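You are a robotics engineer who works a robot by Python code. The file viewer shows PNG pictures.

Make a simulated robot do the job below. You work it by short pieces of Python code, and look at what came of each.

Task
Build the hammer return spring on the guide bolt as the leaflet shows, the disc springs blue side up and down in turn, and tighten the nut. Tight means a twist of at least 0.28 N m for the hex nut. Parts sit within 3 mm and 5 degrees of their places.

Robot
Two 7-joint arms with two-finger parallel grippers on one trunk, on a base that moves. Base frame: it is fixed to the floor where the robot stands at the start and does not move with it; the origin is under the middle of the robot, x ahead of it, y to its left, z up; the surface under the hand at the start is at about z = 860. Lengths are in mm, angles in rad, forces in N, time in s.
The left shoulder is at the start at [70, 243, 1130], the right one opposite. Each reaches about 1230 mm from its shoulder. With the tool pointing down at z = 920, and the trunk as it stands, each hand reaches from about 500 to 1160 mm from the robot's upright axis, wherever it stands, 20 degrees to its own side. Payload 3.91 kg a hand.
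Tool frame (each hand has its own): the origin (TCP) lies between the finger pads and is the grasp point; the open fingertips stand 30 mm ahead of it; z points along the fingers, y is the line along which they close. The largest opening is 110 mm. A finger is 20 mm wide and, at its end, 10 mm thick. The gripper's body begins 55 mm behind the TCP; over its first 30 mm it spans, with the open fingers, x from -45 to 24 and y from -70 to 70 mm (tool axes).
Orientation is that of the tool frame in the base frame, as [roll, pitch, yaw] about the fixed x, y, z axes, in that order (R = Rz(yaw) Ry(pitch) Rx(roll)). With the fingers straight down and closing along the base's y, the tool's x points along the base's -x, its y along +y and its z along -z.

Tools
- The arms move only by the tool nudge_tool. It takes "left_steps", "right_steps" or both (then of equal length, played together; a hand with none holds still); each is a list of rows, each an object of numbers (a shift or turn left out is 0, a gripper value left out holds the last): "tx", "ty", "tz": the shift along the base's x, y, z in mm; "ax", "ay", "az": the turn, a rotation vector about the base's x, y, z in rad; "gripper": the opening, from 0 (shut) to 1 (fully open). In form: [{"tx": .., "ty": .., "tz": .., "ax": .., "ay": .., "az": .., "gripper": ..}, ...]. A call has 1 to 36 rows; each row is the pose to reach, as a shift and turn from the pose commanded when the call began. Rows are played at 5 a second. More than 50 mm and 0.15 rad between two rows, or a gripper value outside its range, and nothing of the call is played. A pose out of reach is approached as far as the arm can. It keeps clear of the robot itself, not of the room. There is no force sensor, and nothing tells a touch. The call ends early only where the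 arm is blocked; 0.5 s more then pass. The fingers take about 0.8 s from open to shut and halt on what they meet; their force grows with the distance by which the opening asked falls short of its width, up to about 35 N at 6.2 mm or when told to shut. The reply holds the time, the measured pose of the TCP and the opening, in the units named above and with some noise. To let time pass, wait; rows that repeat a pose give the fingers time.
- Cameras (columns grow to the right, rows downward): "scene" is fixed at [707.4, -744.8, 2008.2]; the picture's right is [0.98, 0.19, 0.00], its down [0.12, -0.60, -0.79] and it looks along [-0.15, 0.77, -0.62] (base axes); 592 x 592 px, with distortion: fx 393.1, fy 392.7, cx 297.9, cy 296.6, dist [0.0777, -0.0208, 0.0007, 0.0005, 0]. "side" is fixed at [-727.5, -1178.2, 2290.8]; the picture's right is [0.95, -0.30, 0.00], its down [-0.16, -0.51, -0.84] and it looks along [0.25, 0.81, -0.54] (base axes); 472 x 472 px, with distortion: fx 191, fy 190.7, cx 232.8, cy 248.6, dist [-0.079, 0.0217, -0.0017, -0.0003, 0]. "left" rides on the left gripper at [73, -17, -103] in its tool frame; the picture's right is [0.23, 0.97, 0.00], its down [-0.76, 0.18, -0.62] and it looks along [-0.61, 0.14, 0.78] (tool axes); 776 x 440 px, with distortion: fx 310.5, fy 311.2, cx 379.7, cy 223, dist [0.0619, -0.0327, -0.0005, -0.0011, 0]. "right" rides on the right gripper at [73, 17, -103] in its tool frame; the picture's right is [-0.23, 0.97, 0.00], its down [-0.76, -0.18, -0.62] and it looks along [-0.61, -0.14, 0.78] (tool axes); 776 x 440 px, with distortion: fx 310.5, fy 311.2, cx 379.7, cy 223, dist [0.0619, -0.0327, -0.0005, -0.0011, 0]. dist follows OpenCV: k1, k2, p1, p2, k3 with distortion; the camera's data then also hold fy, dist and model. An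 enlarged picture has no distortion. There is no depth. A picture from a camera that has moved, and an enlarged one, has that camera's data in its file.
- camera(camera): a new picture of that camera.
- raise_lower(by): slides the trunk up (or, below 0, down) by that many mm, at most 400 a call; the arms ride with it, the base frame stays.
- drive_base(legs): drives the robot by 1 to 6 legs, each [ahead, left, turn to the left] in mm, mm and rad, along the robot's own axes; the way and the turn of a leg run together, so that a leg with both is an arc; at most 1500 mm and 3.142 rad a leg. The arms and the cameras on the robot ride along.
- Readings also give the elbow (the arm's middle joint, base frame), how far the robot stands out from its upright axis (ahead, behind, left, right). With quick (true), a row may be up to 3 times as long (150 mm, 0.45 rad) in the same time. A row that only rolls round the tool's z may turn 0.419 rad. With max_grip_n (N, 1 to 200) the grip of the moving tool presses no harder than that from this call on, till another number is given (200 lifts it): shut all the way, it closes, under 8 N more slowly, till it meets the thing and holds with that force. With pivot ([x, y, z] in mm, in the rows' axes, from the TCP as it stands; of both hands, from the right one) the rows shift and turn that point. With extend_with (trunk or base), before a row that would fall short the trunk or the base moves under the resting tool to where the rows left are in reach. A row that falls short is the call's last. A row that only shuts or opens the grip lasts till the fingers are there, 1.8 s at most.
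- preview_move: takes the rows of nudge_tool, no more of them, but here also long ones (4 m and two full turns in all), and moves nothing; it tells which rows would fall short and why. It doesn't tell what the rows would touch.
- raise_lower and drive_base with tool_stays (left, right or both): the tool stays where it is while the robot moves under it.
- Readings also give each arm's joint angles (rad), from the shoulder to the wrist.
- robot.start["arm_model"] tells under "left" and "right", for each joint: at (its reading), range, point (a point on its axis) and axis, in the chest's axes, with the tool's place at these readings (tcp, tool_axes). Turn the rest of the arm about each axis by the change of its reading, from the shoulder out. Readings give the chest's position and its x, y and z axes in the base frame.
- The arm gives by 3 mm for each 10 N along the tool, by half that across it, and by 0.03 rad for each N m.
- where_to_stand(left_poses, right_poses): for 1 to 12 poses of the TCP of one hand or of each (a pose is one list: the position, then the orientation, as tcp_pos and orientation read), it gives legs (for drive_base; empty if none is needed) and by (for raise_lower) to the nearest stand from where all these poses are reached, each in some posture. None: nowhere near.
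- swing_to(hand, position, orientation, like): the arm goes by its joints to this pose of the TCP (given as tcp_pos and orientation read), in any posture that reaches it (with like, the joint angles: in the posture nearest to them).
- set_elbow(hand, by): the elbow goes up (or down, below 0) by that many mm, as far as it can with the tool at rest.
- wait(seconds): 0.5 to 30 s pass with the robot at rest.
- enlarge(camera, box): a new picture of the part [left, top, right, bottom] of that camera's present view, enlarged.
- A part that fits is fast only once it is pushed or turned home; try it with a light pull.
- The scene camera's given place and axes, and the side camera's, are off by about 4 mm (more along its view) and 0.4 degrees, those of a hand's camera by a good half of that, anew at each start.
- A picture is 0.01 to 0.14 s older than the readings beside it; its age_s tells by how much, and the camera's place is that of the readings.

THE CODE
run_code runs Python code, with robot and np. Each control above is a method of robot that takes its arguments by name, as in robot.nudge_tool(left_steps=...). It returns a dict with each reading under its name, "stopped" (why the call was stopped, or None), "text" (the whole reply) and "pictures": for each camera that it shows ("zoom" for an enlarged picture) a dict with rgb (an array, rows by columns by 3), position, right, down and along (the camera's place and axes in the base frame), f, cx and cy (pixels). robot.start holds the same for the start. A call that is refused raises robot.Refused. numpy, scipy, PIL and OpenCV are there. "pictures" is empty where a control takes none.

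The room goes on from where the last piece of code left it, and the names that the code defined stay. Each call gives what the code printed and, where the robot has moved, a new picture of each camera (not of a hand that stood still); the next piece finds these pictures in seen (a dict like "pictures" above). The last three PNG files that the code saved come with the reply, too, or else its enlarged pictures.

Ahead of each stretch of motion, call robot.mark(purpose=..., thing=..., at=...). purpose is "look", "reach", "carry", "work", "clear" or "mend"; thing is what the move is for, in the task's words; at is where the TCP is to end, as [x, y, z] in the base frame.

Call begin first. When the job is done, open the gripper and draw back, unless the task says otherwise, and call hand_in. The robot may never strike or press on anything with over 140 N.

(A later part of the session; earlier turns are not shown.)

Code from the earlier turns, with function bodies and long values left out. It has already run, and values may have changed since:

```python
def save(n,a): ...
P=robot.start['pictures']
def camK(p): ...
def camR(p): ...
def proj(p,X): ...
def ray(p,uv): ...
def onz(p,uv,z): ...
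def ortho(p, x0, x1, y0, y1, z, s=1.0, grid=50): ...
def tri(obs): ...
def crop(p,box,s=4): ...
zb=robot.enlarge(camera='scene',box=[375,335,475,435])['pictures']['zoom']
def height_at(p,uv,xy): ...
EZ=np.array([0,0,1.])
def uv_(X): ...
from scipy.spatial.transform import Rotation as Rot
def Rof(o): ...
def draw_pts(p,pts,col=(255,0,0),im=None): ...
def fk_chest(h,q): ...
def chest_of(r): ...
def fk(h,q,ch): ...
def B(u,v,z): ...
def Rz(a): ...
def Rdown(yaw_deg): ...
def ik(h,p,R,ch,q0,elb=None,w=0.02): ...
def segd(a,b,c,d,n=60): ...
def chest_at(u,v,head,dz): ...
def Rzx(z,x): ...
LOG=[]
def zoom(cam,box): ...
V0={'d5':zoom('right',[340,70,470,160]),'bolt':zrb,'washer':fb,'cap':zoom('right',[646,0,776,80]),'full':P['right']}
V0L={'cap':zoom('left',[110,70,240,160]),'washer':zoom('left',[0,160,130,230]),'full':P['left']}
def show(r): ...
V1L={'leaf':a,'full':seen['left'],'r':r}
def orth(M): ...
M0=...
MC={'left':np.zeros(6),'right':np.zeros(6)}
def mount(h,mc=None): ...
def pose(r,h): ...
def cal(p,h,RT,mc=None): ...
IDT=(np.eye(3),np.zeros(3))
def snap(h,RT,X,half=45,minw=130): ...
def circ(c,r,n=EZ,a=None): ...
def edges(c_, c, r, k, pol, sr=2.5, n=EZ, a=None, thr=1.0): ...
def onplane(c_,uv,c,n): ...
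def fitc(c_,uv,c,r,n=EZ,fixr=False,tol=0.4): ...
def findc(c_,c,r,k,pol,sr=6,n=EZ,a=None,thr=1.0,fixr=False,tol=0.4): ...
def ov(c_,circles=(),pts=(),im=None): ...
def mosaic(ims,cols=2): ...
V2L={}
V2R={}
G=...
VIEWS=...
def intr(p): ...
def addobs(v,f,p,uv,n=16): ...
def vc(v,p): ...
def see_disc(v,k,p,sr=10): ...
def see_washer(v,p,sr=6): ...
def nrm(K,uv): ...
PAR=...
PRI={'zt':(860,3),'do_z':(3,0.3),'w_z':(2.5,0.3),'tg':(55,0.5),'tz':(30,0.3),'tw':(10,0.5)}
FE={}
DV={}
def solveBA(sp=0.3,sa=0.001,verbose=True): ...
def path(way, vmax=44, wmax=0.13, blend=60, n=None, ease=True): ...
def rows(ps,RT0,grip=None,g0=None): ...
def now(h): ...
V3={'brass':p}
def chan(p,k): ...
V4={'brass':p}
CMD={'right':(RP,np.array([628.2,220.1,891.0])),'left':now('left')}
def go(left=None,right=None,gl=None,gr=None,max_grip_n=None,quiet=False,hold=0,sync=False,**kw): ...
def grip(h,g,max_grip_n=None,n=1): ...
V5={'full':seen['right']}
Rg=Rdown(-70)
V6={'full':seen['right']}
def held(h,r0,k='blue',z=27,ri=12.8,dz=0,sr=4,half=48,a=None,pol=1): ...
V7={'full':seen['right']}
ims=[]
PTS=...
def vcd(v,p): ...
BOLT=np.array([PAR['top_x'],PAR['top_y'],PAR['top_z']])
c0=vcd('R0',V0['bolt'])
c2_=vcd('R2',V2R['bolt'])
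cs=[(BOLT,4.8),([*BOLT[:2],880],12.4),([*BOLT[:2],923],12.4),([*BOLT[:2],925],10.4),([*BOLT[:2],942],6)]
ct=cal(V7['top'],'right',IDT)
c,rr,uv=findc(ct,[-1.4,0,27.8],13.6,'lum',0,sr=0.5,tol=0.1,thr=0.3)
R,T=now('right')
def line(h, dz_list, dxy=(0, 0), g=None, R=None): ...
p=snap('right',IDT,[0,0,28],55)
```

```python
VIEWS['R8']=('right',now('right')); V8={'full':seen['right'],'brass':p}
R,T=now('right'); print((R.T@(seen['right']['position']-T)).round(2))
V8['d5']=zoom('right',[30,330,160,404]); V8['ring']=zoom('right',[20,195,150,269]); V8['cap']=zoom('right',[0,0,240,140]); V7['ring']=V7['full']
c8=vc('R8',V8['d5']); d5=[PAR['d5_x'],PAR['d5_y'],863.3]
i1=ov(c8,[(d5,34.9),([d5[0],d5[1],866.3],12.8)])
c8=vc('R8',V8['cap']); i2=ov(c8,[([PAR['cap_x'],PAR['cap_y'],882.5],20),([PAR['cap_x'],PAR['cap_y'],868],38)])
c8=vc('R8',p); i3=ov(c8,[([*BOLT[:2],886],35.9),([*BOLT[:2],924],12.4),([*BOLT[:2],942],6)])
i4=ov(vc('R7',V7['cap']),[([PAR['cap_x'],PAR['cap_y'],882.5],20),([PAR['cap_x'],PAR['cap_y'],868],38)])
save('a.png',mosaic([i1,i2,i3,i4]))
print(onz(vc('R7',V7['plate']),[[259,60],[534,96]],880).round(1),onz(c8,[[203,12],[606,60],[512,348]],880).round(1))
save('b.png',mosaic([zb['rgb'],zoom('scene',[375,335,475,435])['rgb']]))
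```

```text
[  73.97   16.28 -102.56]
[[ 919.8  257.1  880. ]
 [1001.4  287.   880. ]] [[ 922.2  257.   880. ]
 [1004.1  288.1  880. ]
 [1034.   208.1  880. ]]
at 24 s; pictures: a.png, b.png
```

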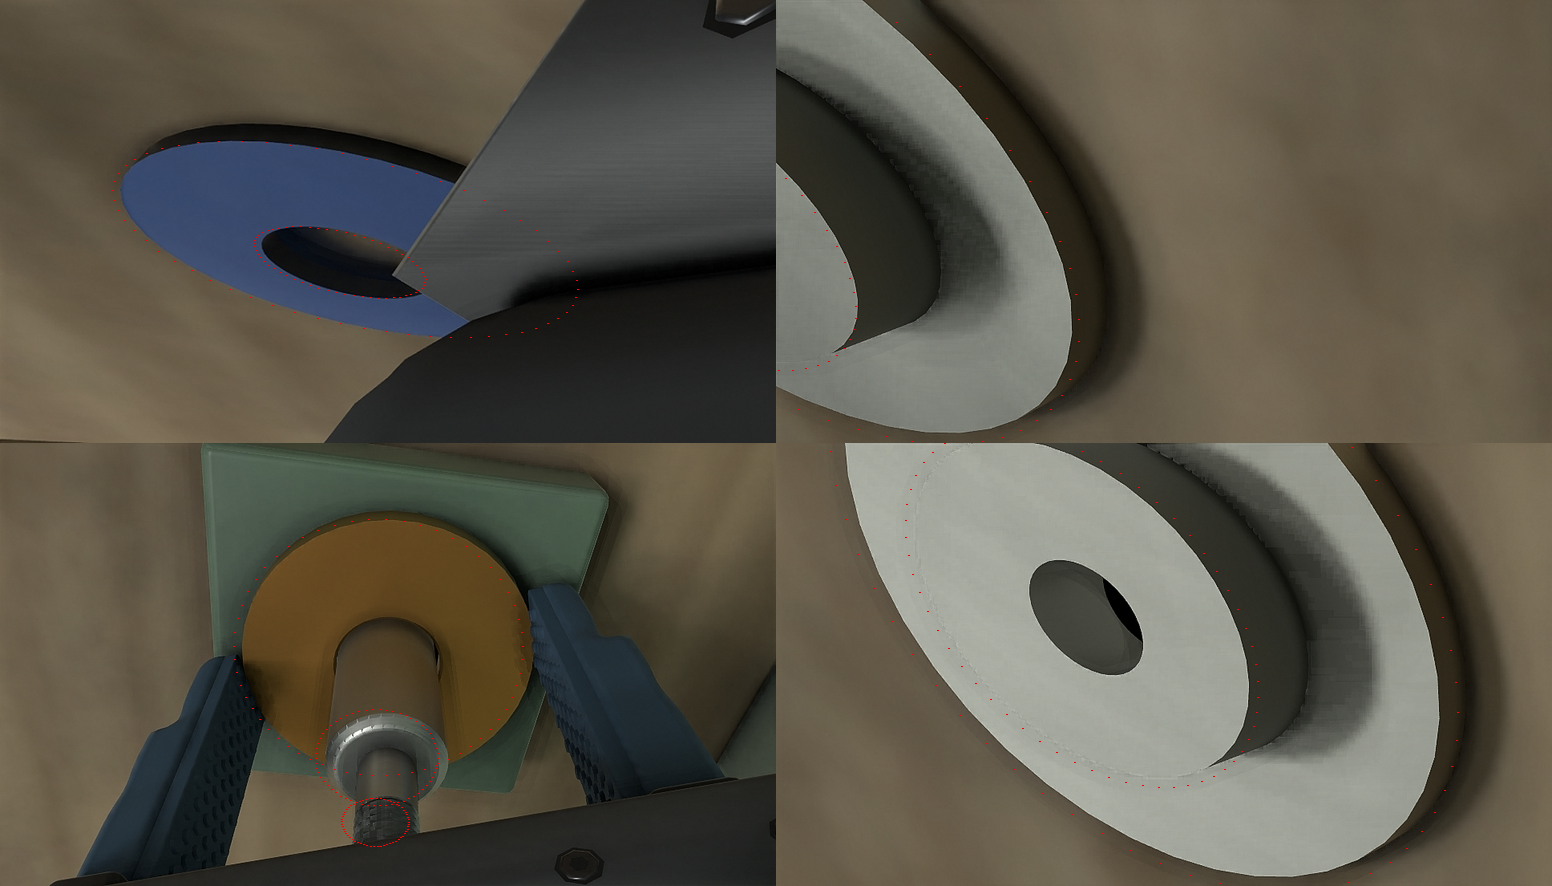

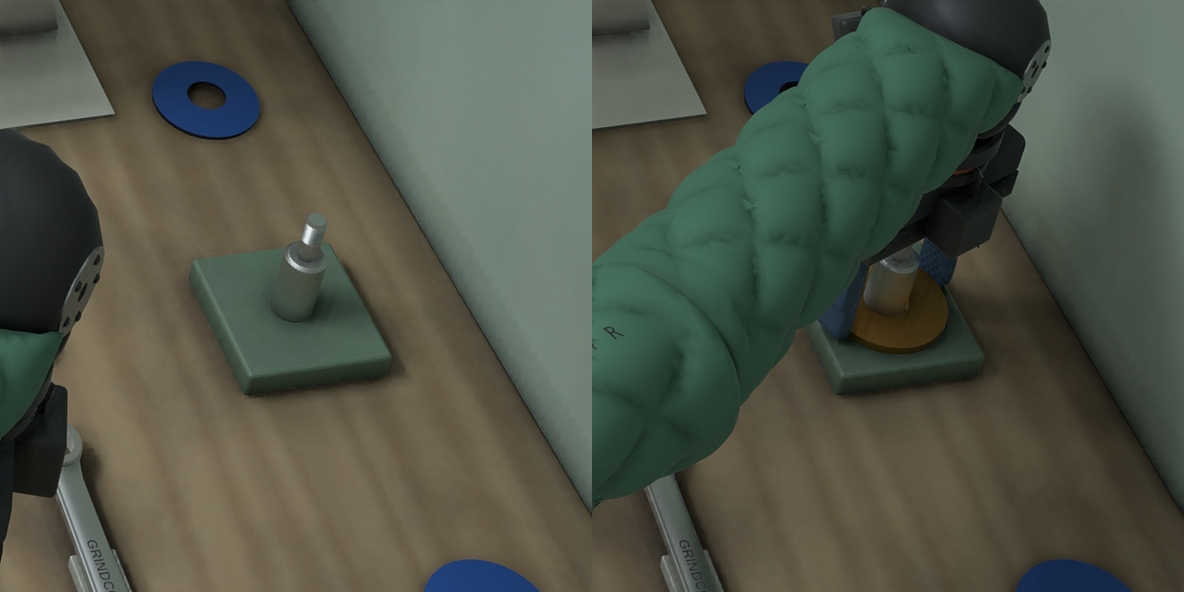

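```python
FP={'R0':P['right'],'L0':P['left'],'L1':V1L['full'],'L2':V2L['full'],'R2':V2R['full'],'R3':V3['full'],'R4':V4['full'],'R5':V5['full'],'R6':V6['full'],'R7':V7['full'],'R8':V8['full']}
def picpose(h,p):
    R=orth(camR(p).T@M0[h][0]); return R,np.array(p['position'])-R@M0[h][1]
VT=dict(VIEWS)
for v in FP:
    h,(R,T)=VT[v]; Rp,Tp=picpose(h,FP[v]); print(v,(Tp-T).round(1),(1000*Rot.from_matrix(Rp@R.T).as_rotvec()).round(1),FP[v]['age_s'])
c8=vc('R8',V8['brass']); c,rr,uv=findc(c8,[BOLT[0]+1.5,BOLT[1]+1.5,886.5],35.9,'rg',0,sr=1.2,tol=0.2); print(c,rr,len(uv))
FE['seat_o']=('top',('zt','seat_z'),'bo_r'); PAR['seat_z']=26.3; PRI['seat_z']=(26.3,1)
addobs('R8','seat_o',V8['brass'],uv); i1=ov(c8,[],[uv])
c8=vc('R8',V8['d5']); c,rr,uv=findc(c8,[PAR['d5_x']+1.5,PAR['d5_y']+1.5,863.3],34.9,'blue',1,sr=3,fixr=True,tol=0.5); print(c,rr,len(uv)); addobs('R8','d5_o',V8['d5'],uv)
save('a.png',mosaic([i1,ov(c8,[],[uv])]))
import copy
for name in('tcp','pic','mean'):
    for v in FP:
        h,(R,T)=VT[v]; Rp,Tp=picpose(h,FP[v])
        VIEWS[v]=(h,{'tcp':(R,T),'pic':(Rp,Tp),'mean':(orth(R+Rp),(T+Tp)/2)}[name])
    print('=====',name); solveBA()
```

```text
0.1 -2. ] [-0.7  0.5  0.9] 0.033
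L1 [ 1.7  1.5 -2.5] [ 0.8 -0.4 -0.9] 0.033
L2 [-0.9 -1.  -0.5] [ 0.4  1.1 -2. ] 0.046
R2 [-1.5  2.1 -0.2] [-1.4  0.8  1.3] 0.04
R3 [-1.1  1.1 -0.1] [1.3 1.7 0.7] 0.047
R4 [-1.3  2.8 -0.9] [-0.2  2.5 -1.9] 0.035
R5 [-0.6 -0.3  0.1] [ 1.7  2.5 -0.5] 0.025
R6 [-0.3  2.4  0.1] [2.2 2.3 0.1] 0.048
R7 [-442.7  -46.3 -106.4] [-7.9 -4.7  0. ] 0.038
R8 [-1.3  0.5 -0.7] [ 2.3  1.6 -0. ] 0.027
[978.24435844 232.84351798 886.5       ] 35.99937025026873 89
[ 826.57478593 -117.47160424  863.3       ] 34.9 76
===== tcp
cost 68.2 n 672
left [-1.14  0.75  1.51] [-0.0025  0.0042 -0.0029] sd [0.33 0.2  0.54] [0.0008 0.0009 0.0008]
right [-0.03 -0.5  -2.52] [-0.0033 -0.0005  0.0008] sd [0.3  0.16 0.52] [0.0008 0.001  0.0008]
{'b_z': (5.73, 0.45), 'bi_r': (12.79, 0.05), 'bo_r': (35.96, 0.12), 'brass2_x': (590.38, 0.32), 'brass2_y': (208.94, 0.38), 'brass_x': (627.57, 0.35), 'brass_y': (220.58, 0.37), 'cap_x': (805.26, 0.32), 'cap_y': (195.67, 0.27), 'cap_z': (881.65, 0.53), 'd1_x': (935.59, 0.41), 'd1_y': (415.05, 0.28), 'd2_x': (892.79, 0.51), 'd2_y': (565.98, 0.36), 'd3_x': (840.59, 0.63), 'd3_y': (714.06, 0.48), 'd4_x': (1075.03, 0.36), 'd4_y': (50.78, 0.3), 'd5_x': (826.18, 0.34), 'd5_y': (-118.16, 0.28), 'd6_x': (735.13, 0.54), 'd6_y': (-38.65, 0.54), 'di_r': (12.82, 0.03), 'di_z': (6.33, 0.23), 'do_r': (34.93, 0.04), 'do_z': (3.29, 0.22), 'nut_x': (571.22, 0.34), 'nut_y': (110.17, 1.72), 'nut_z': (872.11, 1.7), 'seat_z': (26.58, 0.42), 'tg': (55.54, 0.21), 'top_x': (977.2, 0.26), 'top_y': (231.81, 0.25), 'top_z': (957.59, 0.53), 'tw': (9.68, 0.07), 'tz': (29.85, 0.28), 'w_z': (1.95, 0.22), 'washer_x': (958.71, 0.31), 'washer_y': (-1.11, 0.26), 'wi_r': (6.3, 0.04), 'wo_r': (11.97, 0.04), 'zt': (859.37, 0.47)}
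[('R7', 'top', 0.17), ('left', 'tip', 0.17), ('right', 'tip', 0.19), ('right', 'tip', 0.24)]
{'L0': ([0.2, 0.1, 0.1], [0.2, -0.6, 0.4]), 'L1': ([0.1, 0.0, -0.0], [0.5, -0.7, 0.1]), 'L2': ([-0.2, -0.0, -0.0], [0.1, 1.6, -1.2]), 'R0': ([0.1, -0.2, 0.1], [-0.8, -1.2, 0.3]), 'R2': ([-0.2, 0.2, -0.1], [0.5, 0.8, 0.2]), 'R3': ([0.0, -0.0, 0.2], [0.1, 0.2, 0.0]), 'R4': ([-0.0, 0.0, -0.2], [0.4, 0.0, -0.0]), 'R7': ([1.1, 0.5, 0.4], [-0.4, 0.6, -0.0]), 'R8': ([-1.1, -0.7, -0.1], [0.1, -0.2, 0.6])}
===== pic
cost 431576.0 n 672
left [  78.82  -71.55 -212.83] [-0.1031  0.0814 -0.0585] sd [0.41 0.42 0.47] [0.0008 0.001  0.0006]
right [  -7.24   48.85 -270.83] [0.0408 0.322  0.0055] sd [0.35 0.32 0.51] [0.0007 0.0008 0.0005]
{'b_z': (-11.91, 0.55), 'bi_r': (18.14, 0.06), 'bo_r': (51.48, 0.14), 'brass2_x': (549.49, 0.33), 'brass2_y': (247.94, 0.43), 'brass_x': (596.59, 0.31), 'brass_y': (272.01, 0.36), 'cap_x': (670.03, 0.26), 'cap_y': (221.59, 0.18), 'cap_z': (1137.54, 0.52), 'd1_x': (787.33, 0.35), 'd1_y': (419.16, 0.24), 'd2_x': (739.51, 0.44), 'd2_y': (567.71, 0.31), 'd3_x': (678.49, 0.56), 'd3_y': (724.07, 0.43), 'd4_x': (922.42, 0.26), 'd4_y': (107.4, 0.21), 'd5_x': (702.68, 0.23), 'd5_y': (-78.8, 0.24), 'd6_x': (535.1, 0.58), 'd6_y': (69.07, 0.42), 'di_r': (12.67, 0.03), 'di_z': (16.81, 0.23), 'do_r': (34.87, 0.04), 'do_z': (16.33, 0.22), 'nut_x': (525.44, 0.59), 'nut_y': (113.86, 1.59), 'nut_z': (1067.3, 1.86), 'seat_z': (239.06, 0.38), 'tg': (143.11, 0.19), 'top_x': (809.17, 0.25), 'top_y': (236.9, 0.21), 'top_z': (1236.51, 0.52), 'tw': (22.91, 0.06), 'tz': (20.05, 0.28), 'w_z': (11.69, 0.23), 'washer_x': (821.43, 0.23), 'washer_y': (50.34, 0.2), 'wi_r': (6.18, 0.04), 'wo_r': (11.1, 0.04), 'zt': (1063.47, 0.46)}
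[('R0', 'd5_o', 2.78), ('R0', 'd5_i', 1.97), ('R2', 'd5_o', 3.6), ('R2', 'd5_i', 4.13), ('L1', 'd5_o', 6.01), ('L1', 'd5_i', 3.96), ('R2', 'd4_o', 4.0), ('R2', 'd4_i', 1.89), ('L2', 'd4_o', 5.76), ('L2', 'd4_i', 3.37), ('L2', 'd1_o', 1.4), ('L2', 'd1_i', 0.48), ('L2', 'd2_o', 0.71), ('L2', 'd2_i', 0.4), ('L2', 'd3_o', 2.67), ('L2', 'd3_i', 1.15), ('R0', 'washer_o', 0.96), ('R0', 'washer_i', 0.75), ('R2', 'washer_o', 2.27), ('R2', 'washer_i', 2.14), ('L0', 'washer_o', 1.62), ('L0', 'washer_i', 1.24), ('L1', 'washer_o', 4.72), ('L1', 'washer_i', 4.18), ('L2', 'washer_o', 1.36), ('L2', 'washer_i', 1.29), ('R3', 'brass_o', 3.17), ('R3', 'brass_i', 1.14), ('R4', 'brass2_o', 2.34), ('R4', 'brass2_i', 1.33), ('R7', 'd6_o', 12.52), ('R7', 'd6_i', 4.9), ('R8', 'seat_o', 0.51), ('R8', 'd5_o', 13.32), ('R0', 'top', 19.12), ('R2', 'top', 13.55), ('L2', 'top', 22.88), ('R3', 'nut', 1.69), ('R4', 'nut', 1.31), ('R7', 'top', 6.31), ('R0', 'cap', 13.55), ('L0', 'cap', 5.3), ('R7', 'cap', 2.8), ('L1', 'cap', 5.69), ('left', 'tip', 0.28), ('left', 'tip', 3.61), ('left', 'tip', 2.92), ('left', 'tip', 0.28), ('right', 'tip', 5.4), ('right', 'tip', 6.2), ('right', 'tip', 8.27), ('right', 'tip', 4.17)]
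{'L0': ([-1.2, 17.0, -4.5], [-7.4, -15.8, 1.5]), 'L1': ([-1.0, 9.4, 5.6], [-13.6, 17.5, 10.0]), 'L2': ([-12.3, -10.9, -2.6], [34.0, 7.9, 9.3]), 'R0': ([-9.4, 8.2, 15.4], [27.0, -54.1, 64.4]), 'R2': ([-18.0, 23.7, -19.5], [10.5, -134.8, 79.8]), 'R3': ([6.3, -0.0, 13.2], [8.1, 9.4, 7.6]), 'R4': ([-6.3, 0.0, -8.8], [0.4, -31.3, -7.7]), 'R7': ([110.9, -5.5, -53.2], [98.6, 347.8, -77.7]), 'R8': ([-69.1, -41.8, 17.1], [53.2, -175.6, -15.5])}
===== mean
cost 153018.6 n 672
left [ -0.26 -13.52 -53.37] [-0.0264  0.1434 -0.0394] sd [0.3  0.26 0.54] [0.0008 0.001  0.0007]
right [ -1.47   7.07 -63.54] [ 0.0028  0.1477 -0.0375] sd [0.28 0.2  0.55] [0.0008 0.0011 0.0007]
{'b_z': (-19.71, 0.54), 'bi_r': (16.2, 0.06), 'bo_r': (45.99, 0.14), 'brass2_x': (574.81, 0.3), 'brass2_y': (210.77, 0.38), 'brass_x': (618.62, 0.32), 'brass_y': (232.07, 0.36), 'cap_x': (716.85, 0.27), 'cap_y': (215.88, 0.22), 'cap_z': (949.68, 0.56), 'd1_x': (827.55, 0.4), 'd1_y': (427.16, 0.26), 'd2_x': (777.6, 0.51), 'd2_y': (576.59, 0.34), 'd3_x': (716.32, 0.65), 'd3_y': (728.5, 0.47), 'd4_x': (973.91, 0.3), 'd4_y': (91.77, 0.26), 'd5_x': (757.93, 0.3), 'd5_y': (-101.23, 0.26), 'd6_x': (630.17, 0.52), 'd6_y': (-8.64, 0.52), 'di_r': (12.33, 0.03), 'di_z': (4.88, 0.23), 'do_r': (33.39, 0.04), 'do_z': (1.77, 0.22), 'nut_x': (556.47, 0.35), 'nut_y': (95.43, 1.74), 'nut_z': (892.45, 1.91), 'seat_z': (179.52, 0.43), 'tg': (76.12, 0.21), 'top_x': (868.12, 0.25), 'top_y': (251.64, 0.21), 'top_z': (1005.52, 0.56), 'tw': (12.49, 0.06), 'tz': (33.34, 0.29), 'w_z': (2.42, 0.22), 'washer_x': (871.95, 0.27), 'washer_y': (30.07, 0.23), 'wi_r': (6.02, 0.04), 'wo_r': (11.32, 0.04), 'zt': (893.97, 0.48)}
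[('R0', 'd5_o', 2.96), ('R0', 'd5_i', 1.79), ('R2', 'd5_o', 1.83), ('R2', 'd5_i', 1.75), ('L1', 'd5_o', 1.84), ('L1', 'd5_i', 1.08), ('R2', 'd4_o', 1.77), ('R2', 'd4_i', 0.76), ('L2', 'd4_o', 1.93), ('L2', 'd4_i', 0.84), ('L2', 'd1_o', 1.01), ('L2', 'd1_i', 0.37), ('L2', 'd2_o', 1.84), ('L2', 'd2_i', 0.6), ('L2', 'd3_o', 2.98), ('L2', 'd3_i', 1.01), ('R0', 'washer_o', 1.11), ('R0', 'washer_i', 1.0), ('R2', 'washer_o', 1.08), ('R2', 'washer_i', 1.07), ('L0', 'washer_o', 1.34), ('L0', 'washer_i', 1.03), ('L1', 'washer_o', 0.82), ('L1', 'washer_i', 0.77), ('L2', 'washer_o', 2.35), ('L2', 'washer_i', 2.29), ('R3', 'brass_o', 1.82), ('R3', 'brass_i', 0.5), ('R4', 'brass2_o', 1.01), ('R4', 'brass2_i', 0.57), ('R7', 'd6_o', 3.31), ('R7', 'd6_i', 1.33), ('R8', 'seat_o', 0.59), ('R8', 'd5_o', 4.8), ('R0', 'top', 10.73), ('R2', 'top', 8.49), ('L2', 'top', 18.29), ('R3', 'nut', 0.63), ('R4', 'nut', 0.5), ('R7', 'top', 8.84), ('R0', 'cap', 11.11), ('L0', 'cap', 8.66), ('R7', 'cap', 2.9), ('L1', 'cap', 3.71), ('left', 'tip', 0.73), ('left', 'tip', 1.15), ('left', 'tip', 3.51), ('left', 'tip', 3.18), ('right', 'tip', 4.62), ('right', 'tip', 6.22), ('right', 'tip', 4.42), ('right', 'tip', 4.4)]
{'L0': ([-16.8, 1.3, -1.9], [-12.6, 9.2, -14.1]), 'L1': ([0.3, 1.4, 0.1], [-2.7, -2.2, 18.3]), 'L2': ([-8.8, -0.4, -5.7], [11.5, 12.9, 20.1]), 'R0': ([-11.8, 0.3, 7.4], [27.9, 20.4, 54.4]), 'R2': ([-25.1, 15.5, -16.0], [33.8, 5.3, 71.9]), 'R3': ([2.9, -0.1, 10.2], [-1.2, -5.4, 4.2]), 'R4': ([-2.9, 0.1, -3.9], [1.6, -6.4, -4.3]), 'R7': ([113.6, 5.2, 5.5], [-17.8, 52.2, -15.5]), 'R8': ([-51.4, -23.3, -2.0], [-20.6, -23.9, -62.9])}
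at 24 s; pictures: a.png
```

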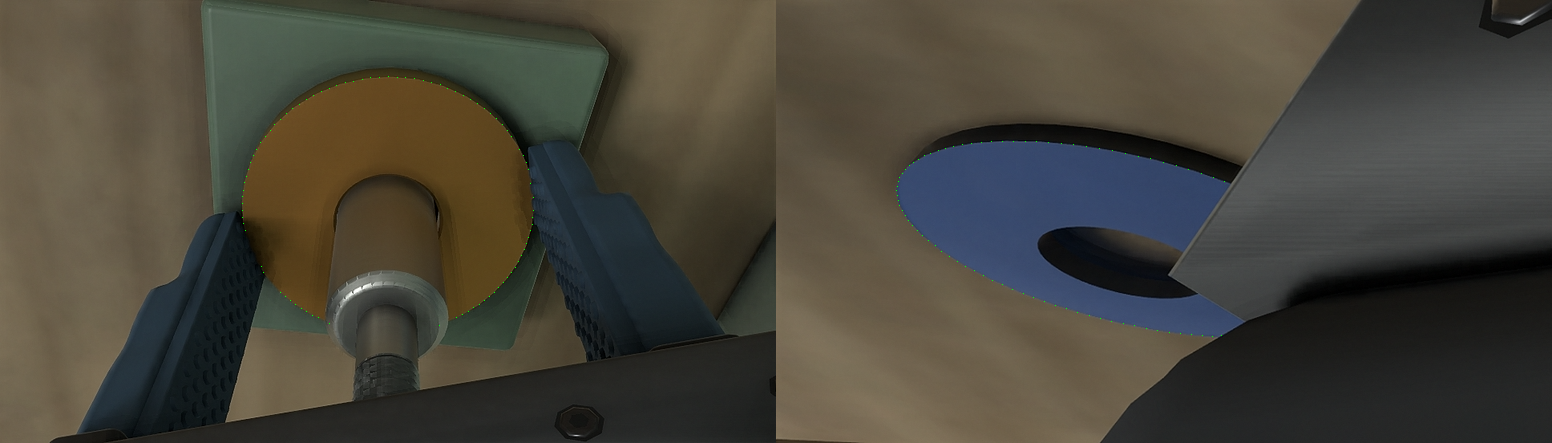

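```python
FP['R7']=V7['top']
GOOD={'b_z':5.8,'bi_r':12.79,'bo_r':35.96,'brass2_x':590.2,'brass2_y':209,'brass_x':627.4,'brass_y':220.7,'cap_x':805,'cap_y':195.7,'cap_z':882,'d1_x':935,'d1_y':415,'d2_x':892.3,'d2_y':566,'d3_x':840,'d3_y':714,'d4_x':1074.5,'d4_y':50.8,'d5_x':825.8,'d5_y':-118.1,'d6_x':734.6,'d6_y':-38.7,'di_r':12.82,'di_z':6.33,'do_r':34.93,'do_z':3.3,'nut_x':571,'nut_y':110,'nut_z':872,'seat_z':26.5,'tg':55.6,'top_x':976.7,'top_y':231.8,'top_z':958,'tw':9.7,'tz':30,'w_z':2,'washer_x':958.3,'washer_y':-1.1,'wi_r':6.3,'wo_r':11.97,'zt':859.7}
def resetBA():
    PAR.update({k:float(v) for k,v in GOOD.items()}); DV.clear(); MC['left']=np.array([-0.85,0.62,0.82,-0.0025,0.0051,-0.0031]); MC['right']=np.array([0.29,-0.32,-3.25,-0.0029,0.0004,0.0008])
h,(R,T)=VT['R7']; Rp,Tp=picpose(h,FP['R7']); print((Tp-T).round(1),(1000*Rot.from_matrix(Rp@R.T).as_rotvec()).round(1))
for name in('pic','mean'):
    for v in FP:
        h,(R,T)=VT[v]; Rp,Tp=picpose(h,FP[v])
        VIEWS[v]=(h,{'tcp':(R,T),'pic':(Rp,Tp),'mean':(orth(R+Rp),(T+Tp)/2)}[name])
    resetBA(); print('=====',name); solveBA()
```

```text
[-0.2  2.2  0.2] [ 0.5 -0.4  1.1]
===== pic
cost 61.7 n 672
left [-1.66  0.97  2.36] [-0.0017  0.0042 -0.0033] sd [0.33 0.2  0.54] [0.0008 0.0009 0.0008]
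right [-0.55 -0.3  -1.42] [-0.0019 -0.0014  0.0024] sd [0.3  0.16 0.52] [0.0008 0.001  0.0008]
{'b_z': (5.74, 0.45), 'bi_r': (12.68, 0.05), 'bo_r': (35.67, 0.12), 'brass2_x': (589.45, 0.32), 'brass2_y': (212.0, 0.38), 'brass_x': (626.21, 0.35), 'brass_y': (221.7, 0.37), 'cap_x': (805.05, 0.32), 'cap_y': (196.92, 0.27), 'cap_z': (881.5, 0.53), 'd1_x': (935.1, 0.41), 'd1_y': (415.57, 0.28), 'd2_x': (892.41, 0.51), 'd2_y': (566.23, 0.36), 'd3_x': (840.31, 0.63), 'd3_y': (714.13, 0.48), 'd4_x': (1074.08, 0.36), 'd4_y': (52.38, 0.3), 'd5_x': (825.93, 0.34), 'd5_y': (-116.0, 0.28), 'd6_x': (734.73, 0.54), 'd6_y': (-37.21, 0.54), 'di_r': (12.79, 0.03), 'di_z': (6.31, 0.23), 'do_r': (34.86, 0.04), 'do_z': (3.28, 0.22), 'nut_x': (570.27, 0.35), 'nut_y': (107.57, 1.72), 'nut_z': (866.63, 1.69), 'seat_z': (26.55, 0.42), 'tg': (55.12, 0.21), 'top_x': (976.47, 0.26), 'top_y': (232.8, 0.25), 'top_z': (956.95, 0.53), 'tw': (9.61, 0.07), 'tz': (29.76, 0.28), 'w_z': (1.93, 0.22), 'washer_x': (958.07, 0.31), 'washer_y': (0.69, 0.26), 'wi_r': (6.28, 0.04), 'wo_r': (11.93, 0.04), 'zt': (859.13, 0.47)}
[('L2', 'top', 0.25), ('L0', 'cap', 0.26), ('L1', 'cap', 0.3), ('right', 'tip', 0.17), ('right', 'tip', 0.2)]
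{'L0': ([0.3, 0.1, 0.2], [-0.3, -1.1, -0.2]), 'L1': ([-0.2, -0.1, 0.1], [-1.1, 1.0, -0.7]), 'L2': ([-0.1, 0.3, -0.1], [1.9, 0.3, 0.6]), 'R0': ([-0.2, -0.3, -0.2], [-1.2, 0.1, -1.0]), 'R2': ([0.2, 0.5, -0.2], [1.5, -0.0, 0.0]), 'R3': ([-0.2, 0.0, -0.2], [0.2, 0.5, -0.2]), 'R4': ([0.2, -0.0, 0.2], [0.3, -0.0, 0.2]), 'R7': ([0.4, -0.1, 0.4], [-0.2, 0.5, 0.1]), 'R8': ([-0.5, -0.3, 0.2], [-1.0, -0.3, 1.4])}
===== mean
cost 56.8 n 672
left [-1.4   0.86  1.93] [-0.0021  0.0042 -0.0031] sd [0.33 0.2  0.54] [0.0008 0.0009 0.0008]
right [-0.29 -0.4  -1.97] [-0.0026 -0.001   0.0016] sd [0.3  0.16 0.52] [0.0008 0.001  0.0008]
{'b_z': (5.73, 0.45), 'bi_r': (12.73, 0.05), 'bo_r': (35.81, 0.12), 'brass2_x': (589.91, 0.32), 'brass2_y': (210.47, 0.38), 'brass_x': (626.89, 0.35), 'brass_y': (221.14, 0.37), 'cap_x': (805.15, 0.32), 'cap_y': (196.3, 0.27), 'cap_z': (881.57, 0.53), 'd1_x': (935.34, 0.41), 'd1_y': (415.31, 0.28), 'd2_x': (892.6, 0.51), 'd2_y': (566.11, 0.36), 'd3_x': (840.45, 0.63), 'd3_y': (714.1, 0.48), 'd4_x': (1074.55, 0.36), 'd4_y': (51.58, 0.3), 'd5_x': (826.06, 0.34), 'd5_y': (-117.08, 0.28), 'd6_x': (734.93, 0.54), 'd6_y': (-37.93, 0.54), 'di_r': (12.81, 0.03), 'di_z': (6.32, 0.23), 'do_r': (34.89, 0.04), 'do_z': (3.29, 0.22), 'nut_x': (570.75, 0.34), 'nut_y': (108.85, 1.72), 'nut_z': (869.35, 1.7), 'seat_z': (26.56, 0.42), 'tg': (55.33, 0.21), 'top_x': (976.83, 0.26), 'top_y': (232.31, 0.25), 'top_z': (957.27, 0.53), 'tw': (9.64, 0.07), 'tz': (29.81, 0.28), 'w_z': (1.94, 0.22), 'washer_x': (958.39, 0.31), 'washer_y': (-0.21, 0.26), 'wi_r': (6.29, 0.04), 'wo_r': (11.95, 0.04), 'zt': (859.25, 0.47)}
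[('L0', 'cap', 0.2), ('right', 'tip', 0.18), ('right', 'tip', 0.22)]
{'L0': ([0.3, 0.1, 0.1], [-0.1, -0.8, 0.1]), 'L1': ([-0.1, -0.0, 0.0], [-0.3, 0.1, -0.3]), 'L2': ([-0.1, 0.1, -0.1], [1.0, 0.9, -0.3]), 'R0': ([-0.0, -0.2, -0.0], [-1.0, -0.6, -0.4]), 'R2': ([0.0, 0.3, -0.2], [1.0, 0.4, 0.1]), 'R3': ([-0.1, 0.0, -0.0], [0.1, 0.3, -0.1]), 'R4': ([0.1, -0.0, -0.0], [0.4, -0.0, 0.1]), 'R7': ([0.8, 0.2, 0.4], [-0.3, 0.5, 0.0]), 'R8': ([-0.8, -0.5, 0.0], [-0.4, -0.3, 1.0])}
at 24 s; pictures: none, as the robot has not moved
```

```python
solveBA(0.6,0.0012,verbose=False)
print('wall R7',[uv_(x) for x in onz(vcd('R8',V8['full']),[[675,5],[555,218]],859.5)])
print('wall L2',[uv_(x) for x in onz(vcd('L2',V2L['leaf']),[[20,807-443],[733,721-443]],859.5)])
print('leaflet corner',tri([(vcd('L2',V2L['leaf']),[59,557-443]),(vcd('L1',V1L['discs']),[20,259])]))
X=tri([(vcd('L2',V2L['leaf']),[59,557-443]),(vcd('L1',V1L['discs']),[20,259])])[0]; print(uv_(X))
print('foot',[uv_(x) for x in onz(vcd('L2',V2L['leaf']),[[170,574-443],[759,487-443]],862)])
print('top edge',[uv_(x) for x in onz(vcd('L2',V2L['leaf']),[[400,503-443],[770,447-443]],X[2])])
def posem(h,p=None):
    p=p or robot.camera(camera=h)['pictures'][h]
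    R,T=now(h); Rp,Tp=picpose(h,p); return orth(R+Rp),(T+Tp)/2
def newview(name,h):
    VIEWS[name]=(h,posem(h)); return VIEWS[name][1]
def D(k): return np.array([PAR[k+'_x'],PAR[k+'_y'],PAR['zt']+3.3])
for k in('d1','d2','d3','d4','d5','d6'): print(k,D(k).round(1),uv_(D(k)))
BOLT=np.array([PAR['top_x'],PAR['top_y'],PAR['top_z']]); print(BOLT,uv_(BOLT))
```

```text
wall R7 [array([1112.,  -37.]), array([1115., -149.])]
wall L2 [array([1113., -106.]), array([1112.,  500.])]
leaflet corner (array([ 838.21797632,  375.31730844, 1123.24733745]), [np.float64(0.1), np.float64(0.1)])
[916.  66.]
foot [array([956.,  67.]), array([952., 485.])]
top edge [array([914., 218.]), array([912., 371.])]
d1 [935.2 415.3 862.9] [1021.   70.]
d2 [892.4 566.1 862.9] [1032.  227.]
d3 [840.2 714.  862.9] [1034.  384.]
d4 [1074.4   51.7  862.9] [1027. -319.]
d5 [ 825.9 -116.9  862.9] [ 736. -392.]
d6 [734.7 -38.  862.9] [ 677. -287.]
[976.67104027 232.30239604 957.69089742] [ 997. -116.]
at 24 s; pictures: none, as the robot has not moved
```

```python
R,T=CMD['right']
robot.mark(purpose='clear',thing='brass seat washer',at=[float(T[0]),float(T[1]),965])
r=grip('right',0.8)
d=D('d4')
robot.mark(purpose='reach',thing='disc spring',at=[float(d[0]),float(d[1]),890])
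r=go(right=[(Rg,T+[0,0,55]),(Rg,[d[0],d[1],965]),(Rg,[d[0],d[1],922])],blend=30,vmax=40,hold=1)
def look_disc(name,h,k,sr=8):
    RT=newview(name,h); p=snap(h,RT,D(k),48); c_=cal(p,h,RT)
    c,rr,uv=findc(c_,D(k),34.9,'blue',1,sr=sr); c2,rr2,uv2=findc(c_,c+[0,0,3],12.8,'blue',-1,sr=3)
    print(name,k,'at',c.round(1),round(rr,2),len(uv),c2.round(1),round(rr2,2),len(uv2),'vs model',(c-D(k)).round(1),'in tool',(RT[0].T@(c-RT[1])).round(2))
    if len(uv)>60 and np.linalg.norm(c-D(k))<4: addobs(name,k+'_o',p,uv); addobs(name,k+'_i',p,uv2)
    save('a.png',ov(c_,[],[uv,uv2])); return c,RT
c,RT=look_disc('R9','right','d4')
save('b.png',zoom('scene',[375,335,475,435])['rgb'])
```

```text
right grip at [977.2 234.1 915.4] err [1.8 1.7 1.9] [-6.  1.  5.] gap 88.2 stopped None t 24.7
right rows 10 at [1072.6   50.2  921.1] err [-1.8 -1.5 -0.9] [-6.  1.  5.] gap 88.2 stopped None
   q [1.11, 0.276, -1.377, 1.051, -1.995, 1.4, -1.508] elbow [682.8, -267.0, 1216.4] chest z 1449.3 t 27.4
R9 d4 at [1073.8   51.8  862.9] 34.55 120 [1073.8   51.8  865.9] 12.69 120 vs model [-0.6  0.1  0. ] in tool [-0.16  1.41 58.83]
at 27 s; pictures: scene, right, side, a.png, b.png
```

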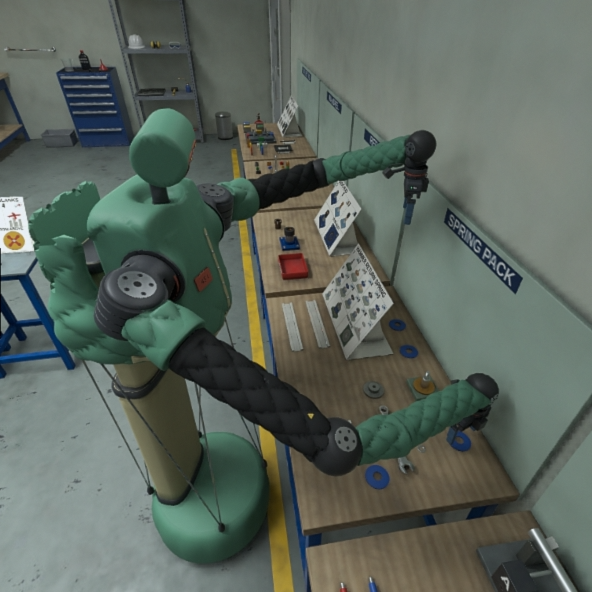

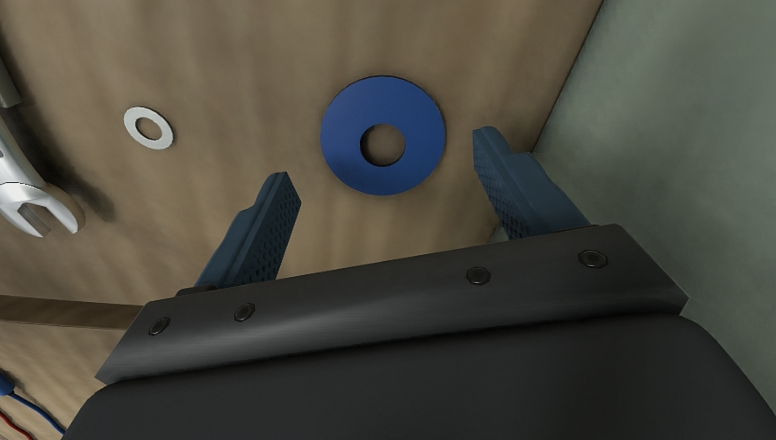

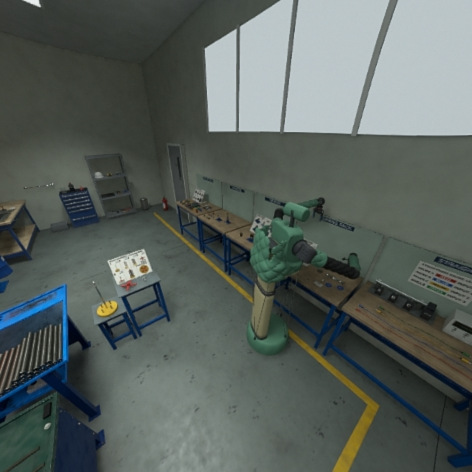

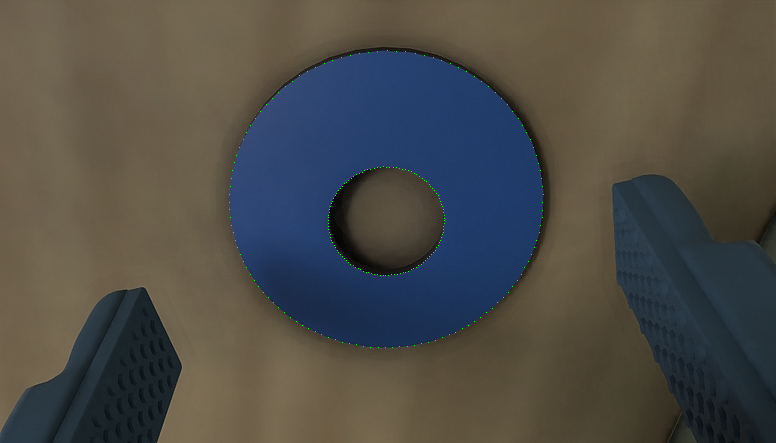

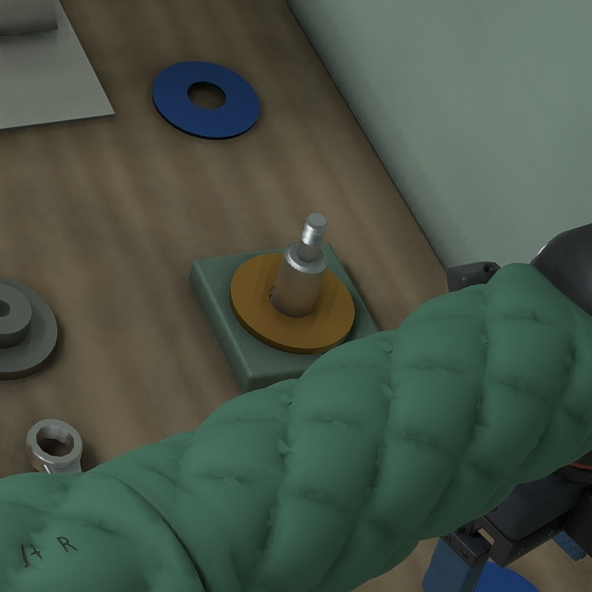

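```python
def hview(h,r0=34.9,z=27,k='blue',sr=4,ri=12.8,dz=3.0,pol=1,half=46):
    # circle of known radius seen in the tool frame: its depth follows from its size
    p=snap(h,IDT,[0,0,z],half); c_=cal(p,h,IDT); o=np.array(c_['position'])
    c,rr,uv=findc(c_,[0,0,z],r0,k,pol,sr=sr,tol=0.25); cs=o+(c-o)*r0/rr
    c2,rr2,uv2=findc(c_,c-[0,0,dz],ri,k,-pol,sr=2,tol=0.2)
    print(h,'in tool: at z given',c.round(2),'r',round(rr,2),len(uv),'| by size',cs.round(2),'| hole',c2.round(2),round(rr2,2),len(uv2))
    save('a.png',ov(c_,[],[uv,uv2])); return cs,p,c_,uv,uv2
R,T=RT
CMD['right']=(R,T)
r=line('right',[-6,-18,-28,-32.5,-33.5],dxy=(c-T)[:2]*1.0,R=Rg)
cs=hview('right')[0]; print(posem('right')[1])
```

```text
right at [1076.6   51.8  891. ] err [ 2.8 -0.   2.8] [ 3. -2. -3.] gap 88.2 stopped None t 28.5
right in tool: at z given [ 0.39 -2.32 27.  ] r 34.63 120 | by size [-0.18 -2.47 28.05] | hole [ 0.41 -2.29 24.  ] 12.73 120
[1076.20827233   52.63800654  890.41541382]
at 29 s; pictures: scene, right, side, a.png
```

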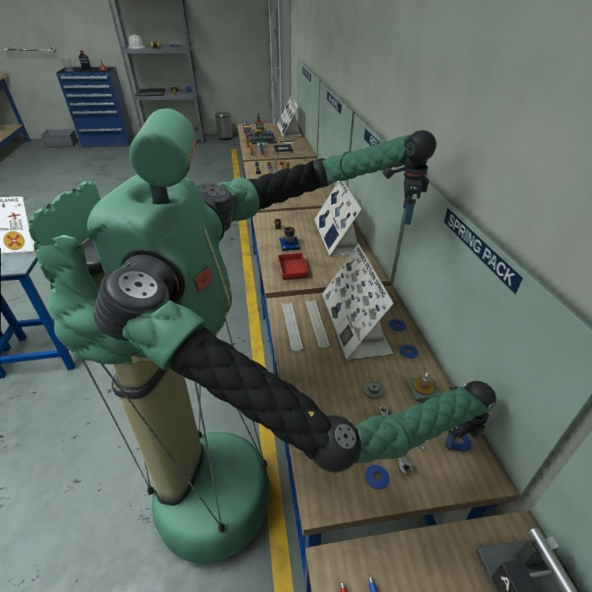

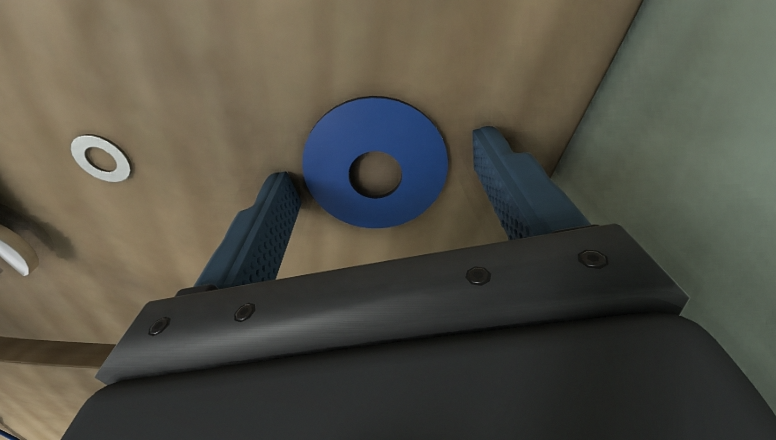

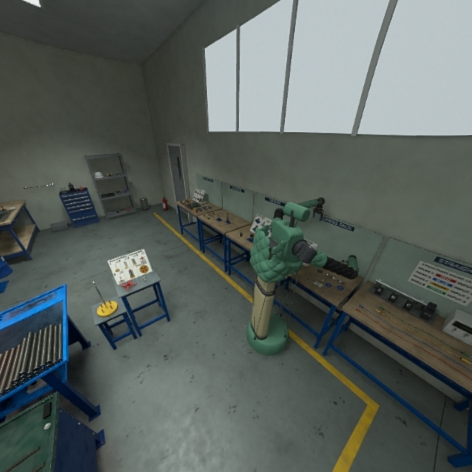

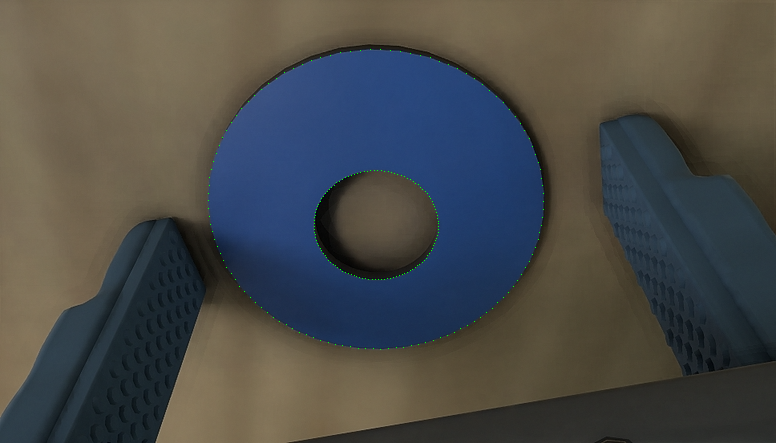

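```python
r=line('right',[-0.5,-0.5],g=0.66,dxy=(-1.2,-1.4))
r=grip('right',0.0)
cs=hview('right')[0]; print(posem('right')[1])
RT=newview('R10','right'); pw=snap('right',RT,[PAR['washer_x'],PAR['washer_y'],862],22); ims=[]; G['washer']=[PAR['washer_x'],PAR['washer_y'],862]; 
c_=cal(pw,'right',RT); c,rr,uv=findc(c_,G['washer'],12,'lum',1,sr=3); c2,rr2,uv2=findc(c_,c,6.3,'lum',-1,sr=1.5); print(c,rr,len(uv),c2,rr2,len(uv2)); addobs('R10','washer_o',pw,uv); addobs('R10','washer_i',pw,uv2)
save('b.png',ov(c_,[],[uv,uv2]))
```

```text
right at [1074.9   49.9  890.5] err [ 2.3 -0.5  2.8] [ 2.  1. -3.] gap 72.5 stopped None t 29.0
right grip at [1075.3   49.5  890.5] err [ 2.7 -0.9  2.8] [-2. -1. -5.] gap 69.2 stopped None t 29.9
right in tool: at z given [ 0.83 -0.03 27.  ] r 34.68 110 | by size [ 0.36 -0.14 27.85] | hole [ 0.84 -0.04 24.  ] 12.76 120
[1075.84144073   50.09322152  890.63423442]
[ 9.58963678e+02 -9.12951419e-01  8.62000000e+02] 11.708629452459293 120 [ 9.58923798e+02 -9.15863953e-01  8.62000000e+02] 6.423535136231703 120
at 30 s; pictures: scene, right, side, a.png, b.png
```

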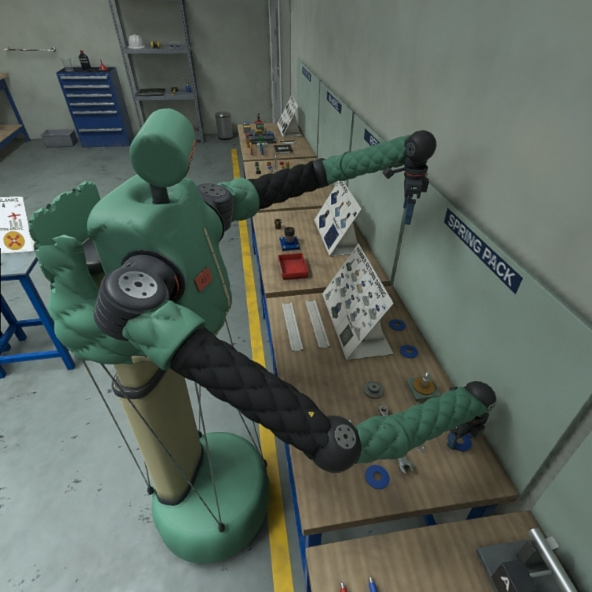

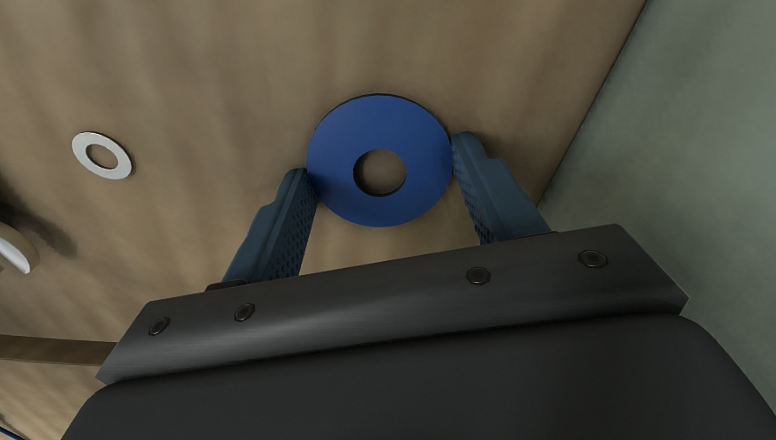

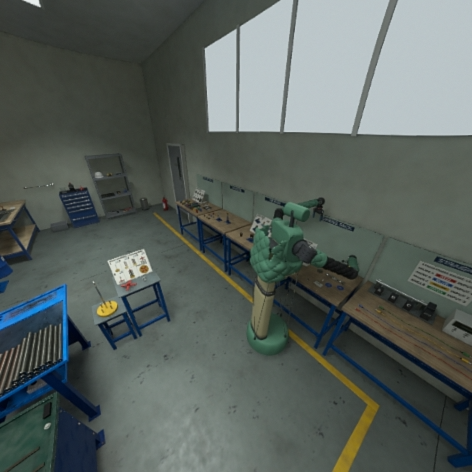

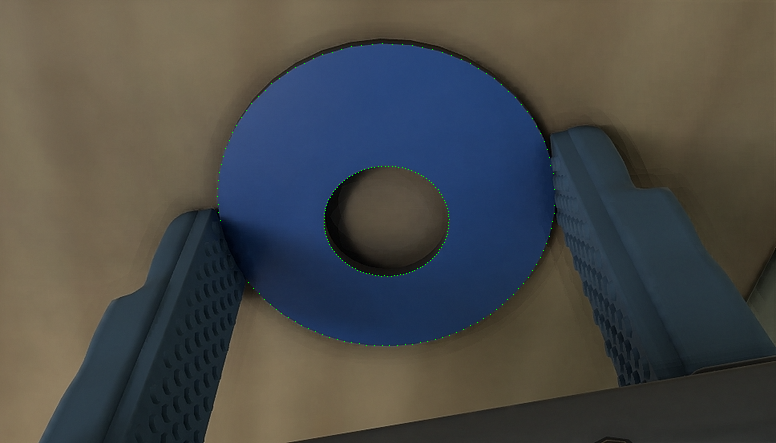

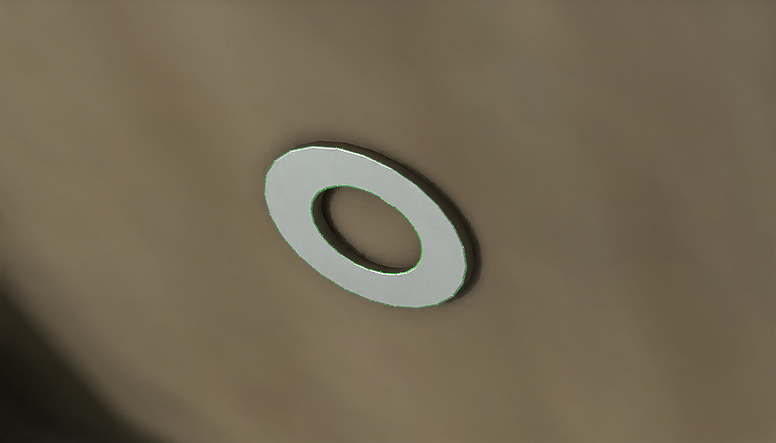

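```python
def carry_to_bolt(off,via,zh=964,R=None,vmax=40,blend=None):
    R=Rg if R is None else R
    t=BOLT-R@np.array([off[0],off[1],0.])
    way=via+[(R,[t[0],t[1],1015]),(R,[t[0],t[1],zh])]
    return go(right=way,blend=blend or [35]*len(via)+[18],vmax=vmax,hold=1)
def stud(h='right',ztop=None,sr=2.0,name=None):
    RT=posem(h); R,T=RT; g=R.T@(BOLT-T)
    p=snap(h,IDT,g,22); c_=cal(p,h,IDT)
    c,rr,uv=findc(c_,g,4.85,'lum',0,sr=sr,tol=0.08,thr=0.3)
    print('stud in tool: readings',g.round(2),'picture',c.round(2),round(rr,2),len(uv))
    save('b.png',ov(c_,[(g,4.85)],[uv])); return c,g,RT,p,c_
robot.mark(purpose='carry',thing='disc spring, blue side up',at=[float(BOLT[0]),float(BOLT[1]),916])
CMD['right']=(CMD['right'][0],CMD['right'][1]+[2,-0.5,1])
T=CMD['right'][1]
r=carry_to_bolt([0.6,0],[(Rg,[T[0]-4,T[1],1015])],blend=[70,18])
cs=hview('right')[0]; st=stud()
```

```text
right rows 11 at [978.1 233.9 963.3] err [ 1.   2.1 -0.7] [ 3. -4. -2.] gap 69.2 stopped None
   q [1.114, 0.134, -1.408, 1.216, -2.035, 1.485, -1.203] elbow [697.4, -188.7, 1216.3] chest z 1448.2 t 32.8
right in tool: at z given [ 0.87 -0.06 27.  ] r 34.66 109 | by size [ 0.37 -0.17 27.92] | hole [ 0.85 -0.04 24.  ] 12.75 100
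stud in tool: readings [-0.71 -2.35  5.74] picture [-0.2  -1.91  5.74] 4.88 83
at 33 s; pictures: scene, right, side, a.png, b.png
```

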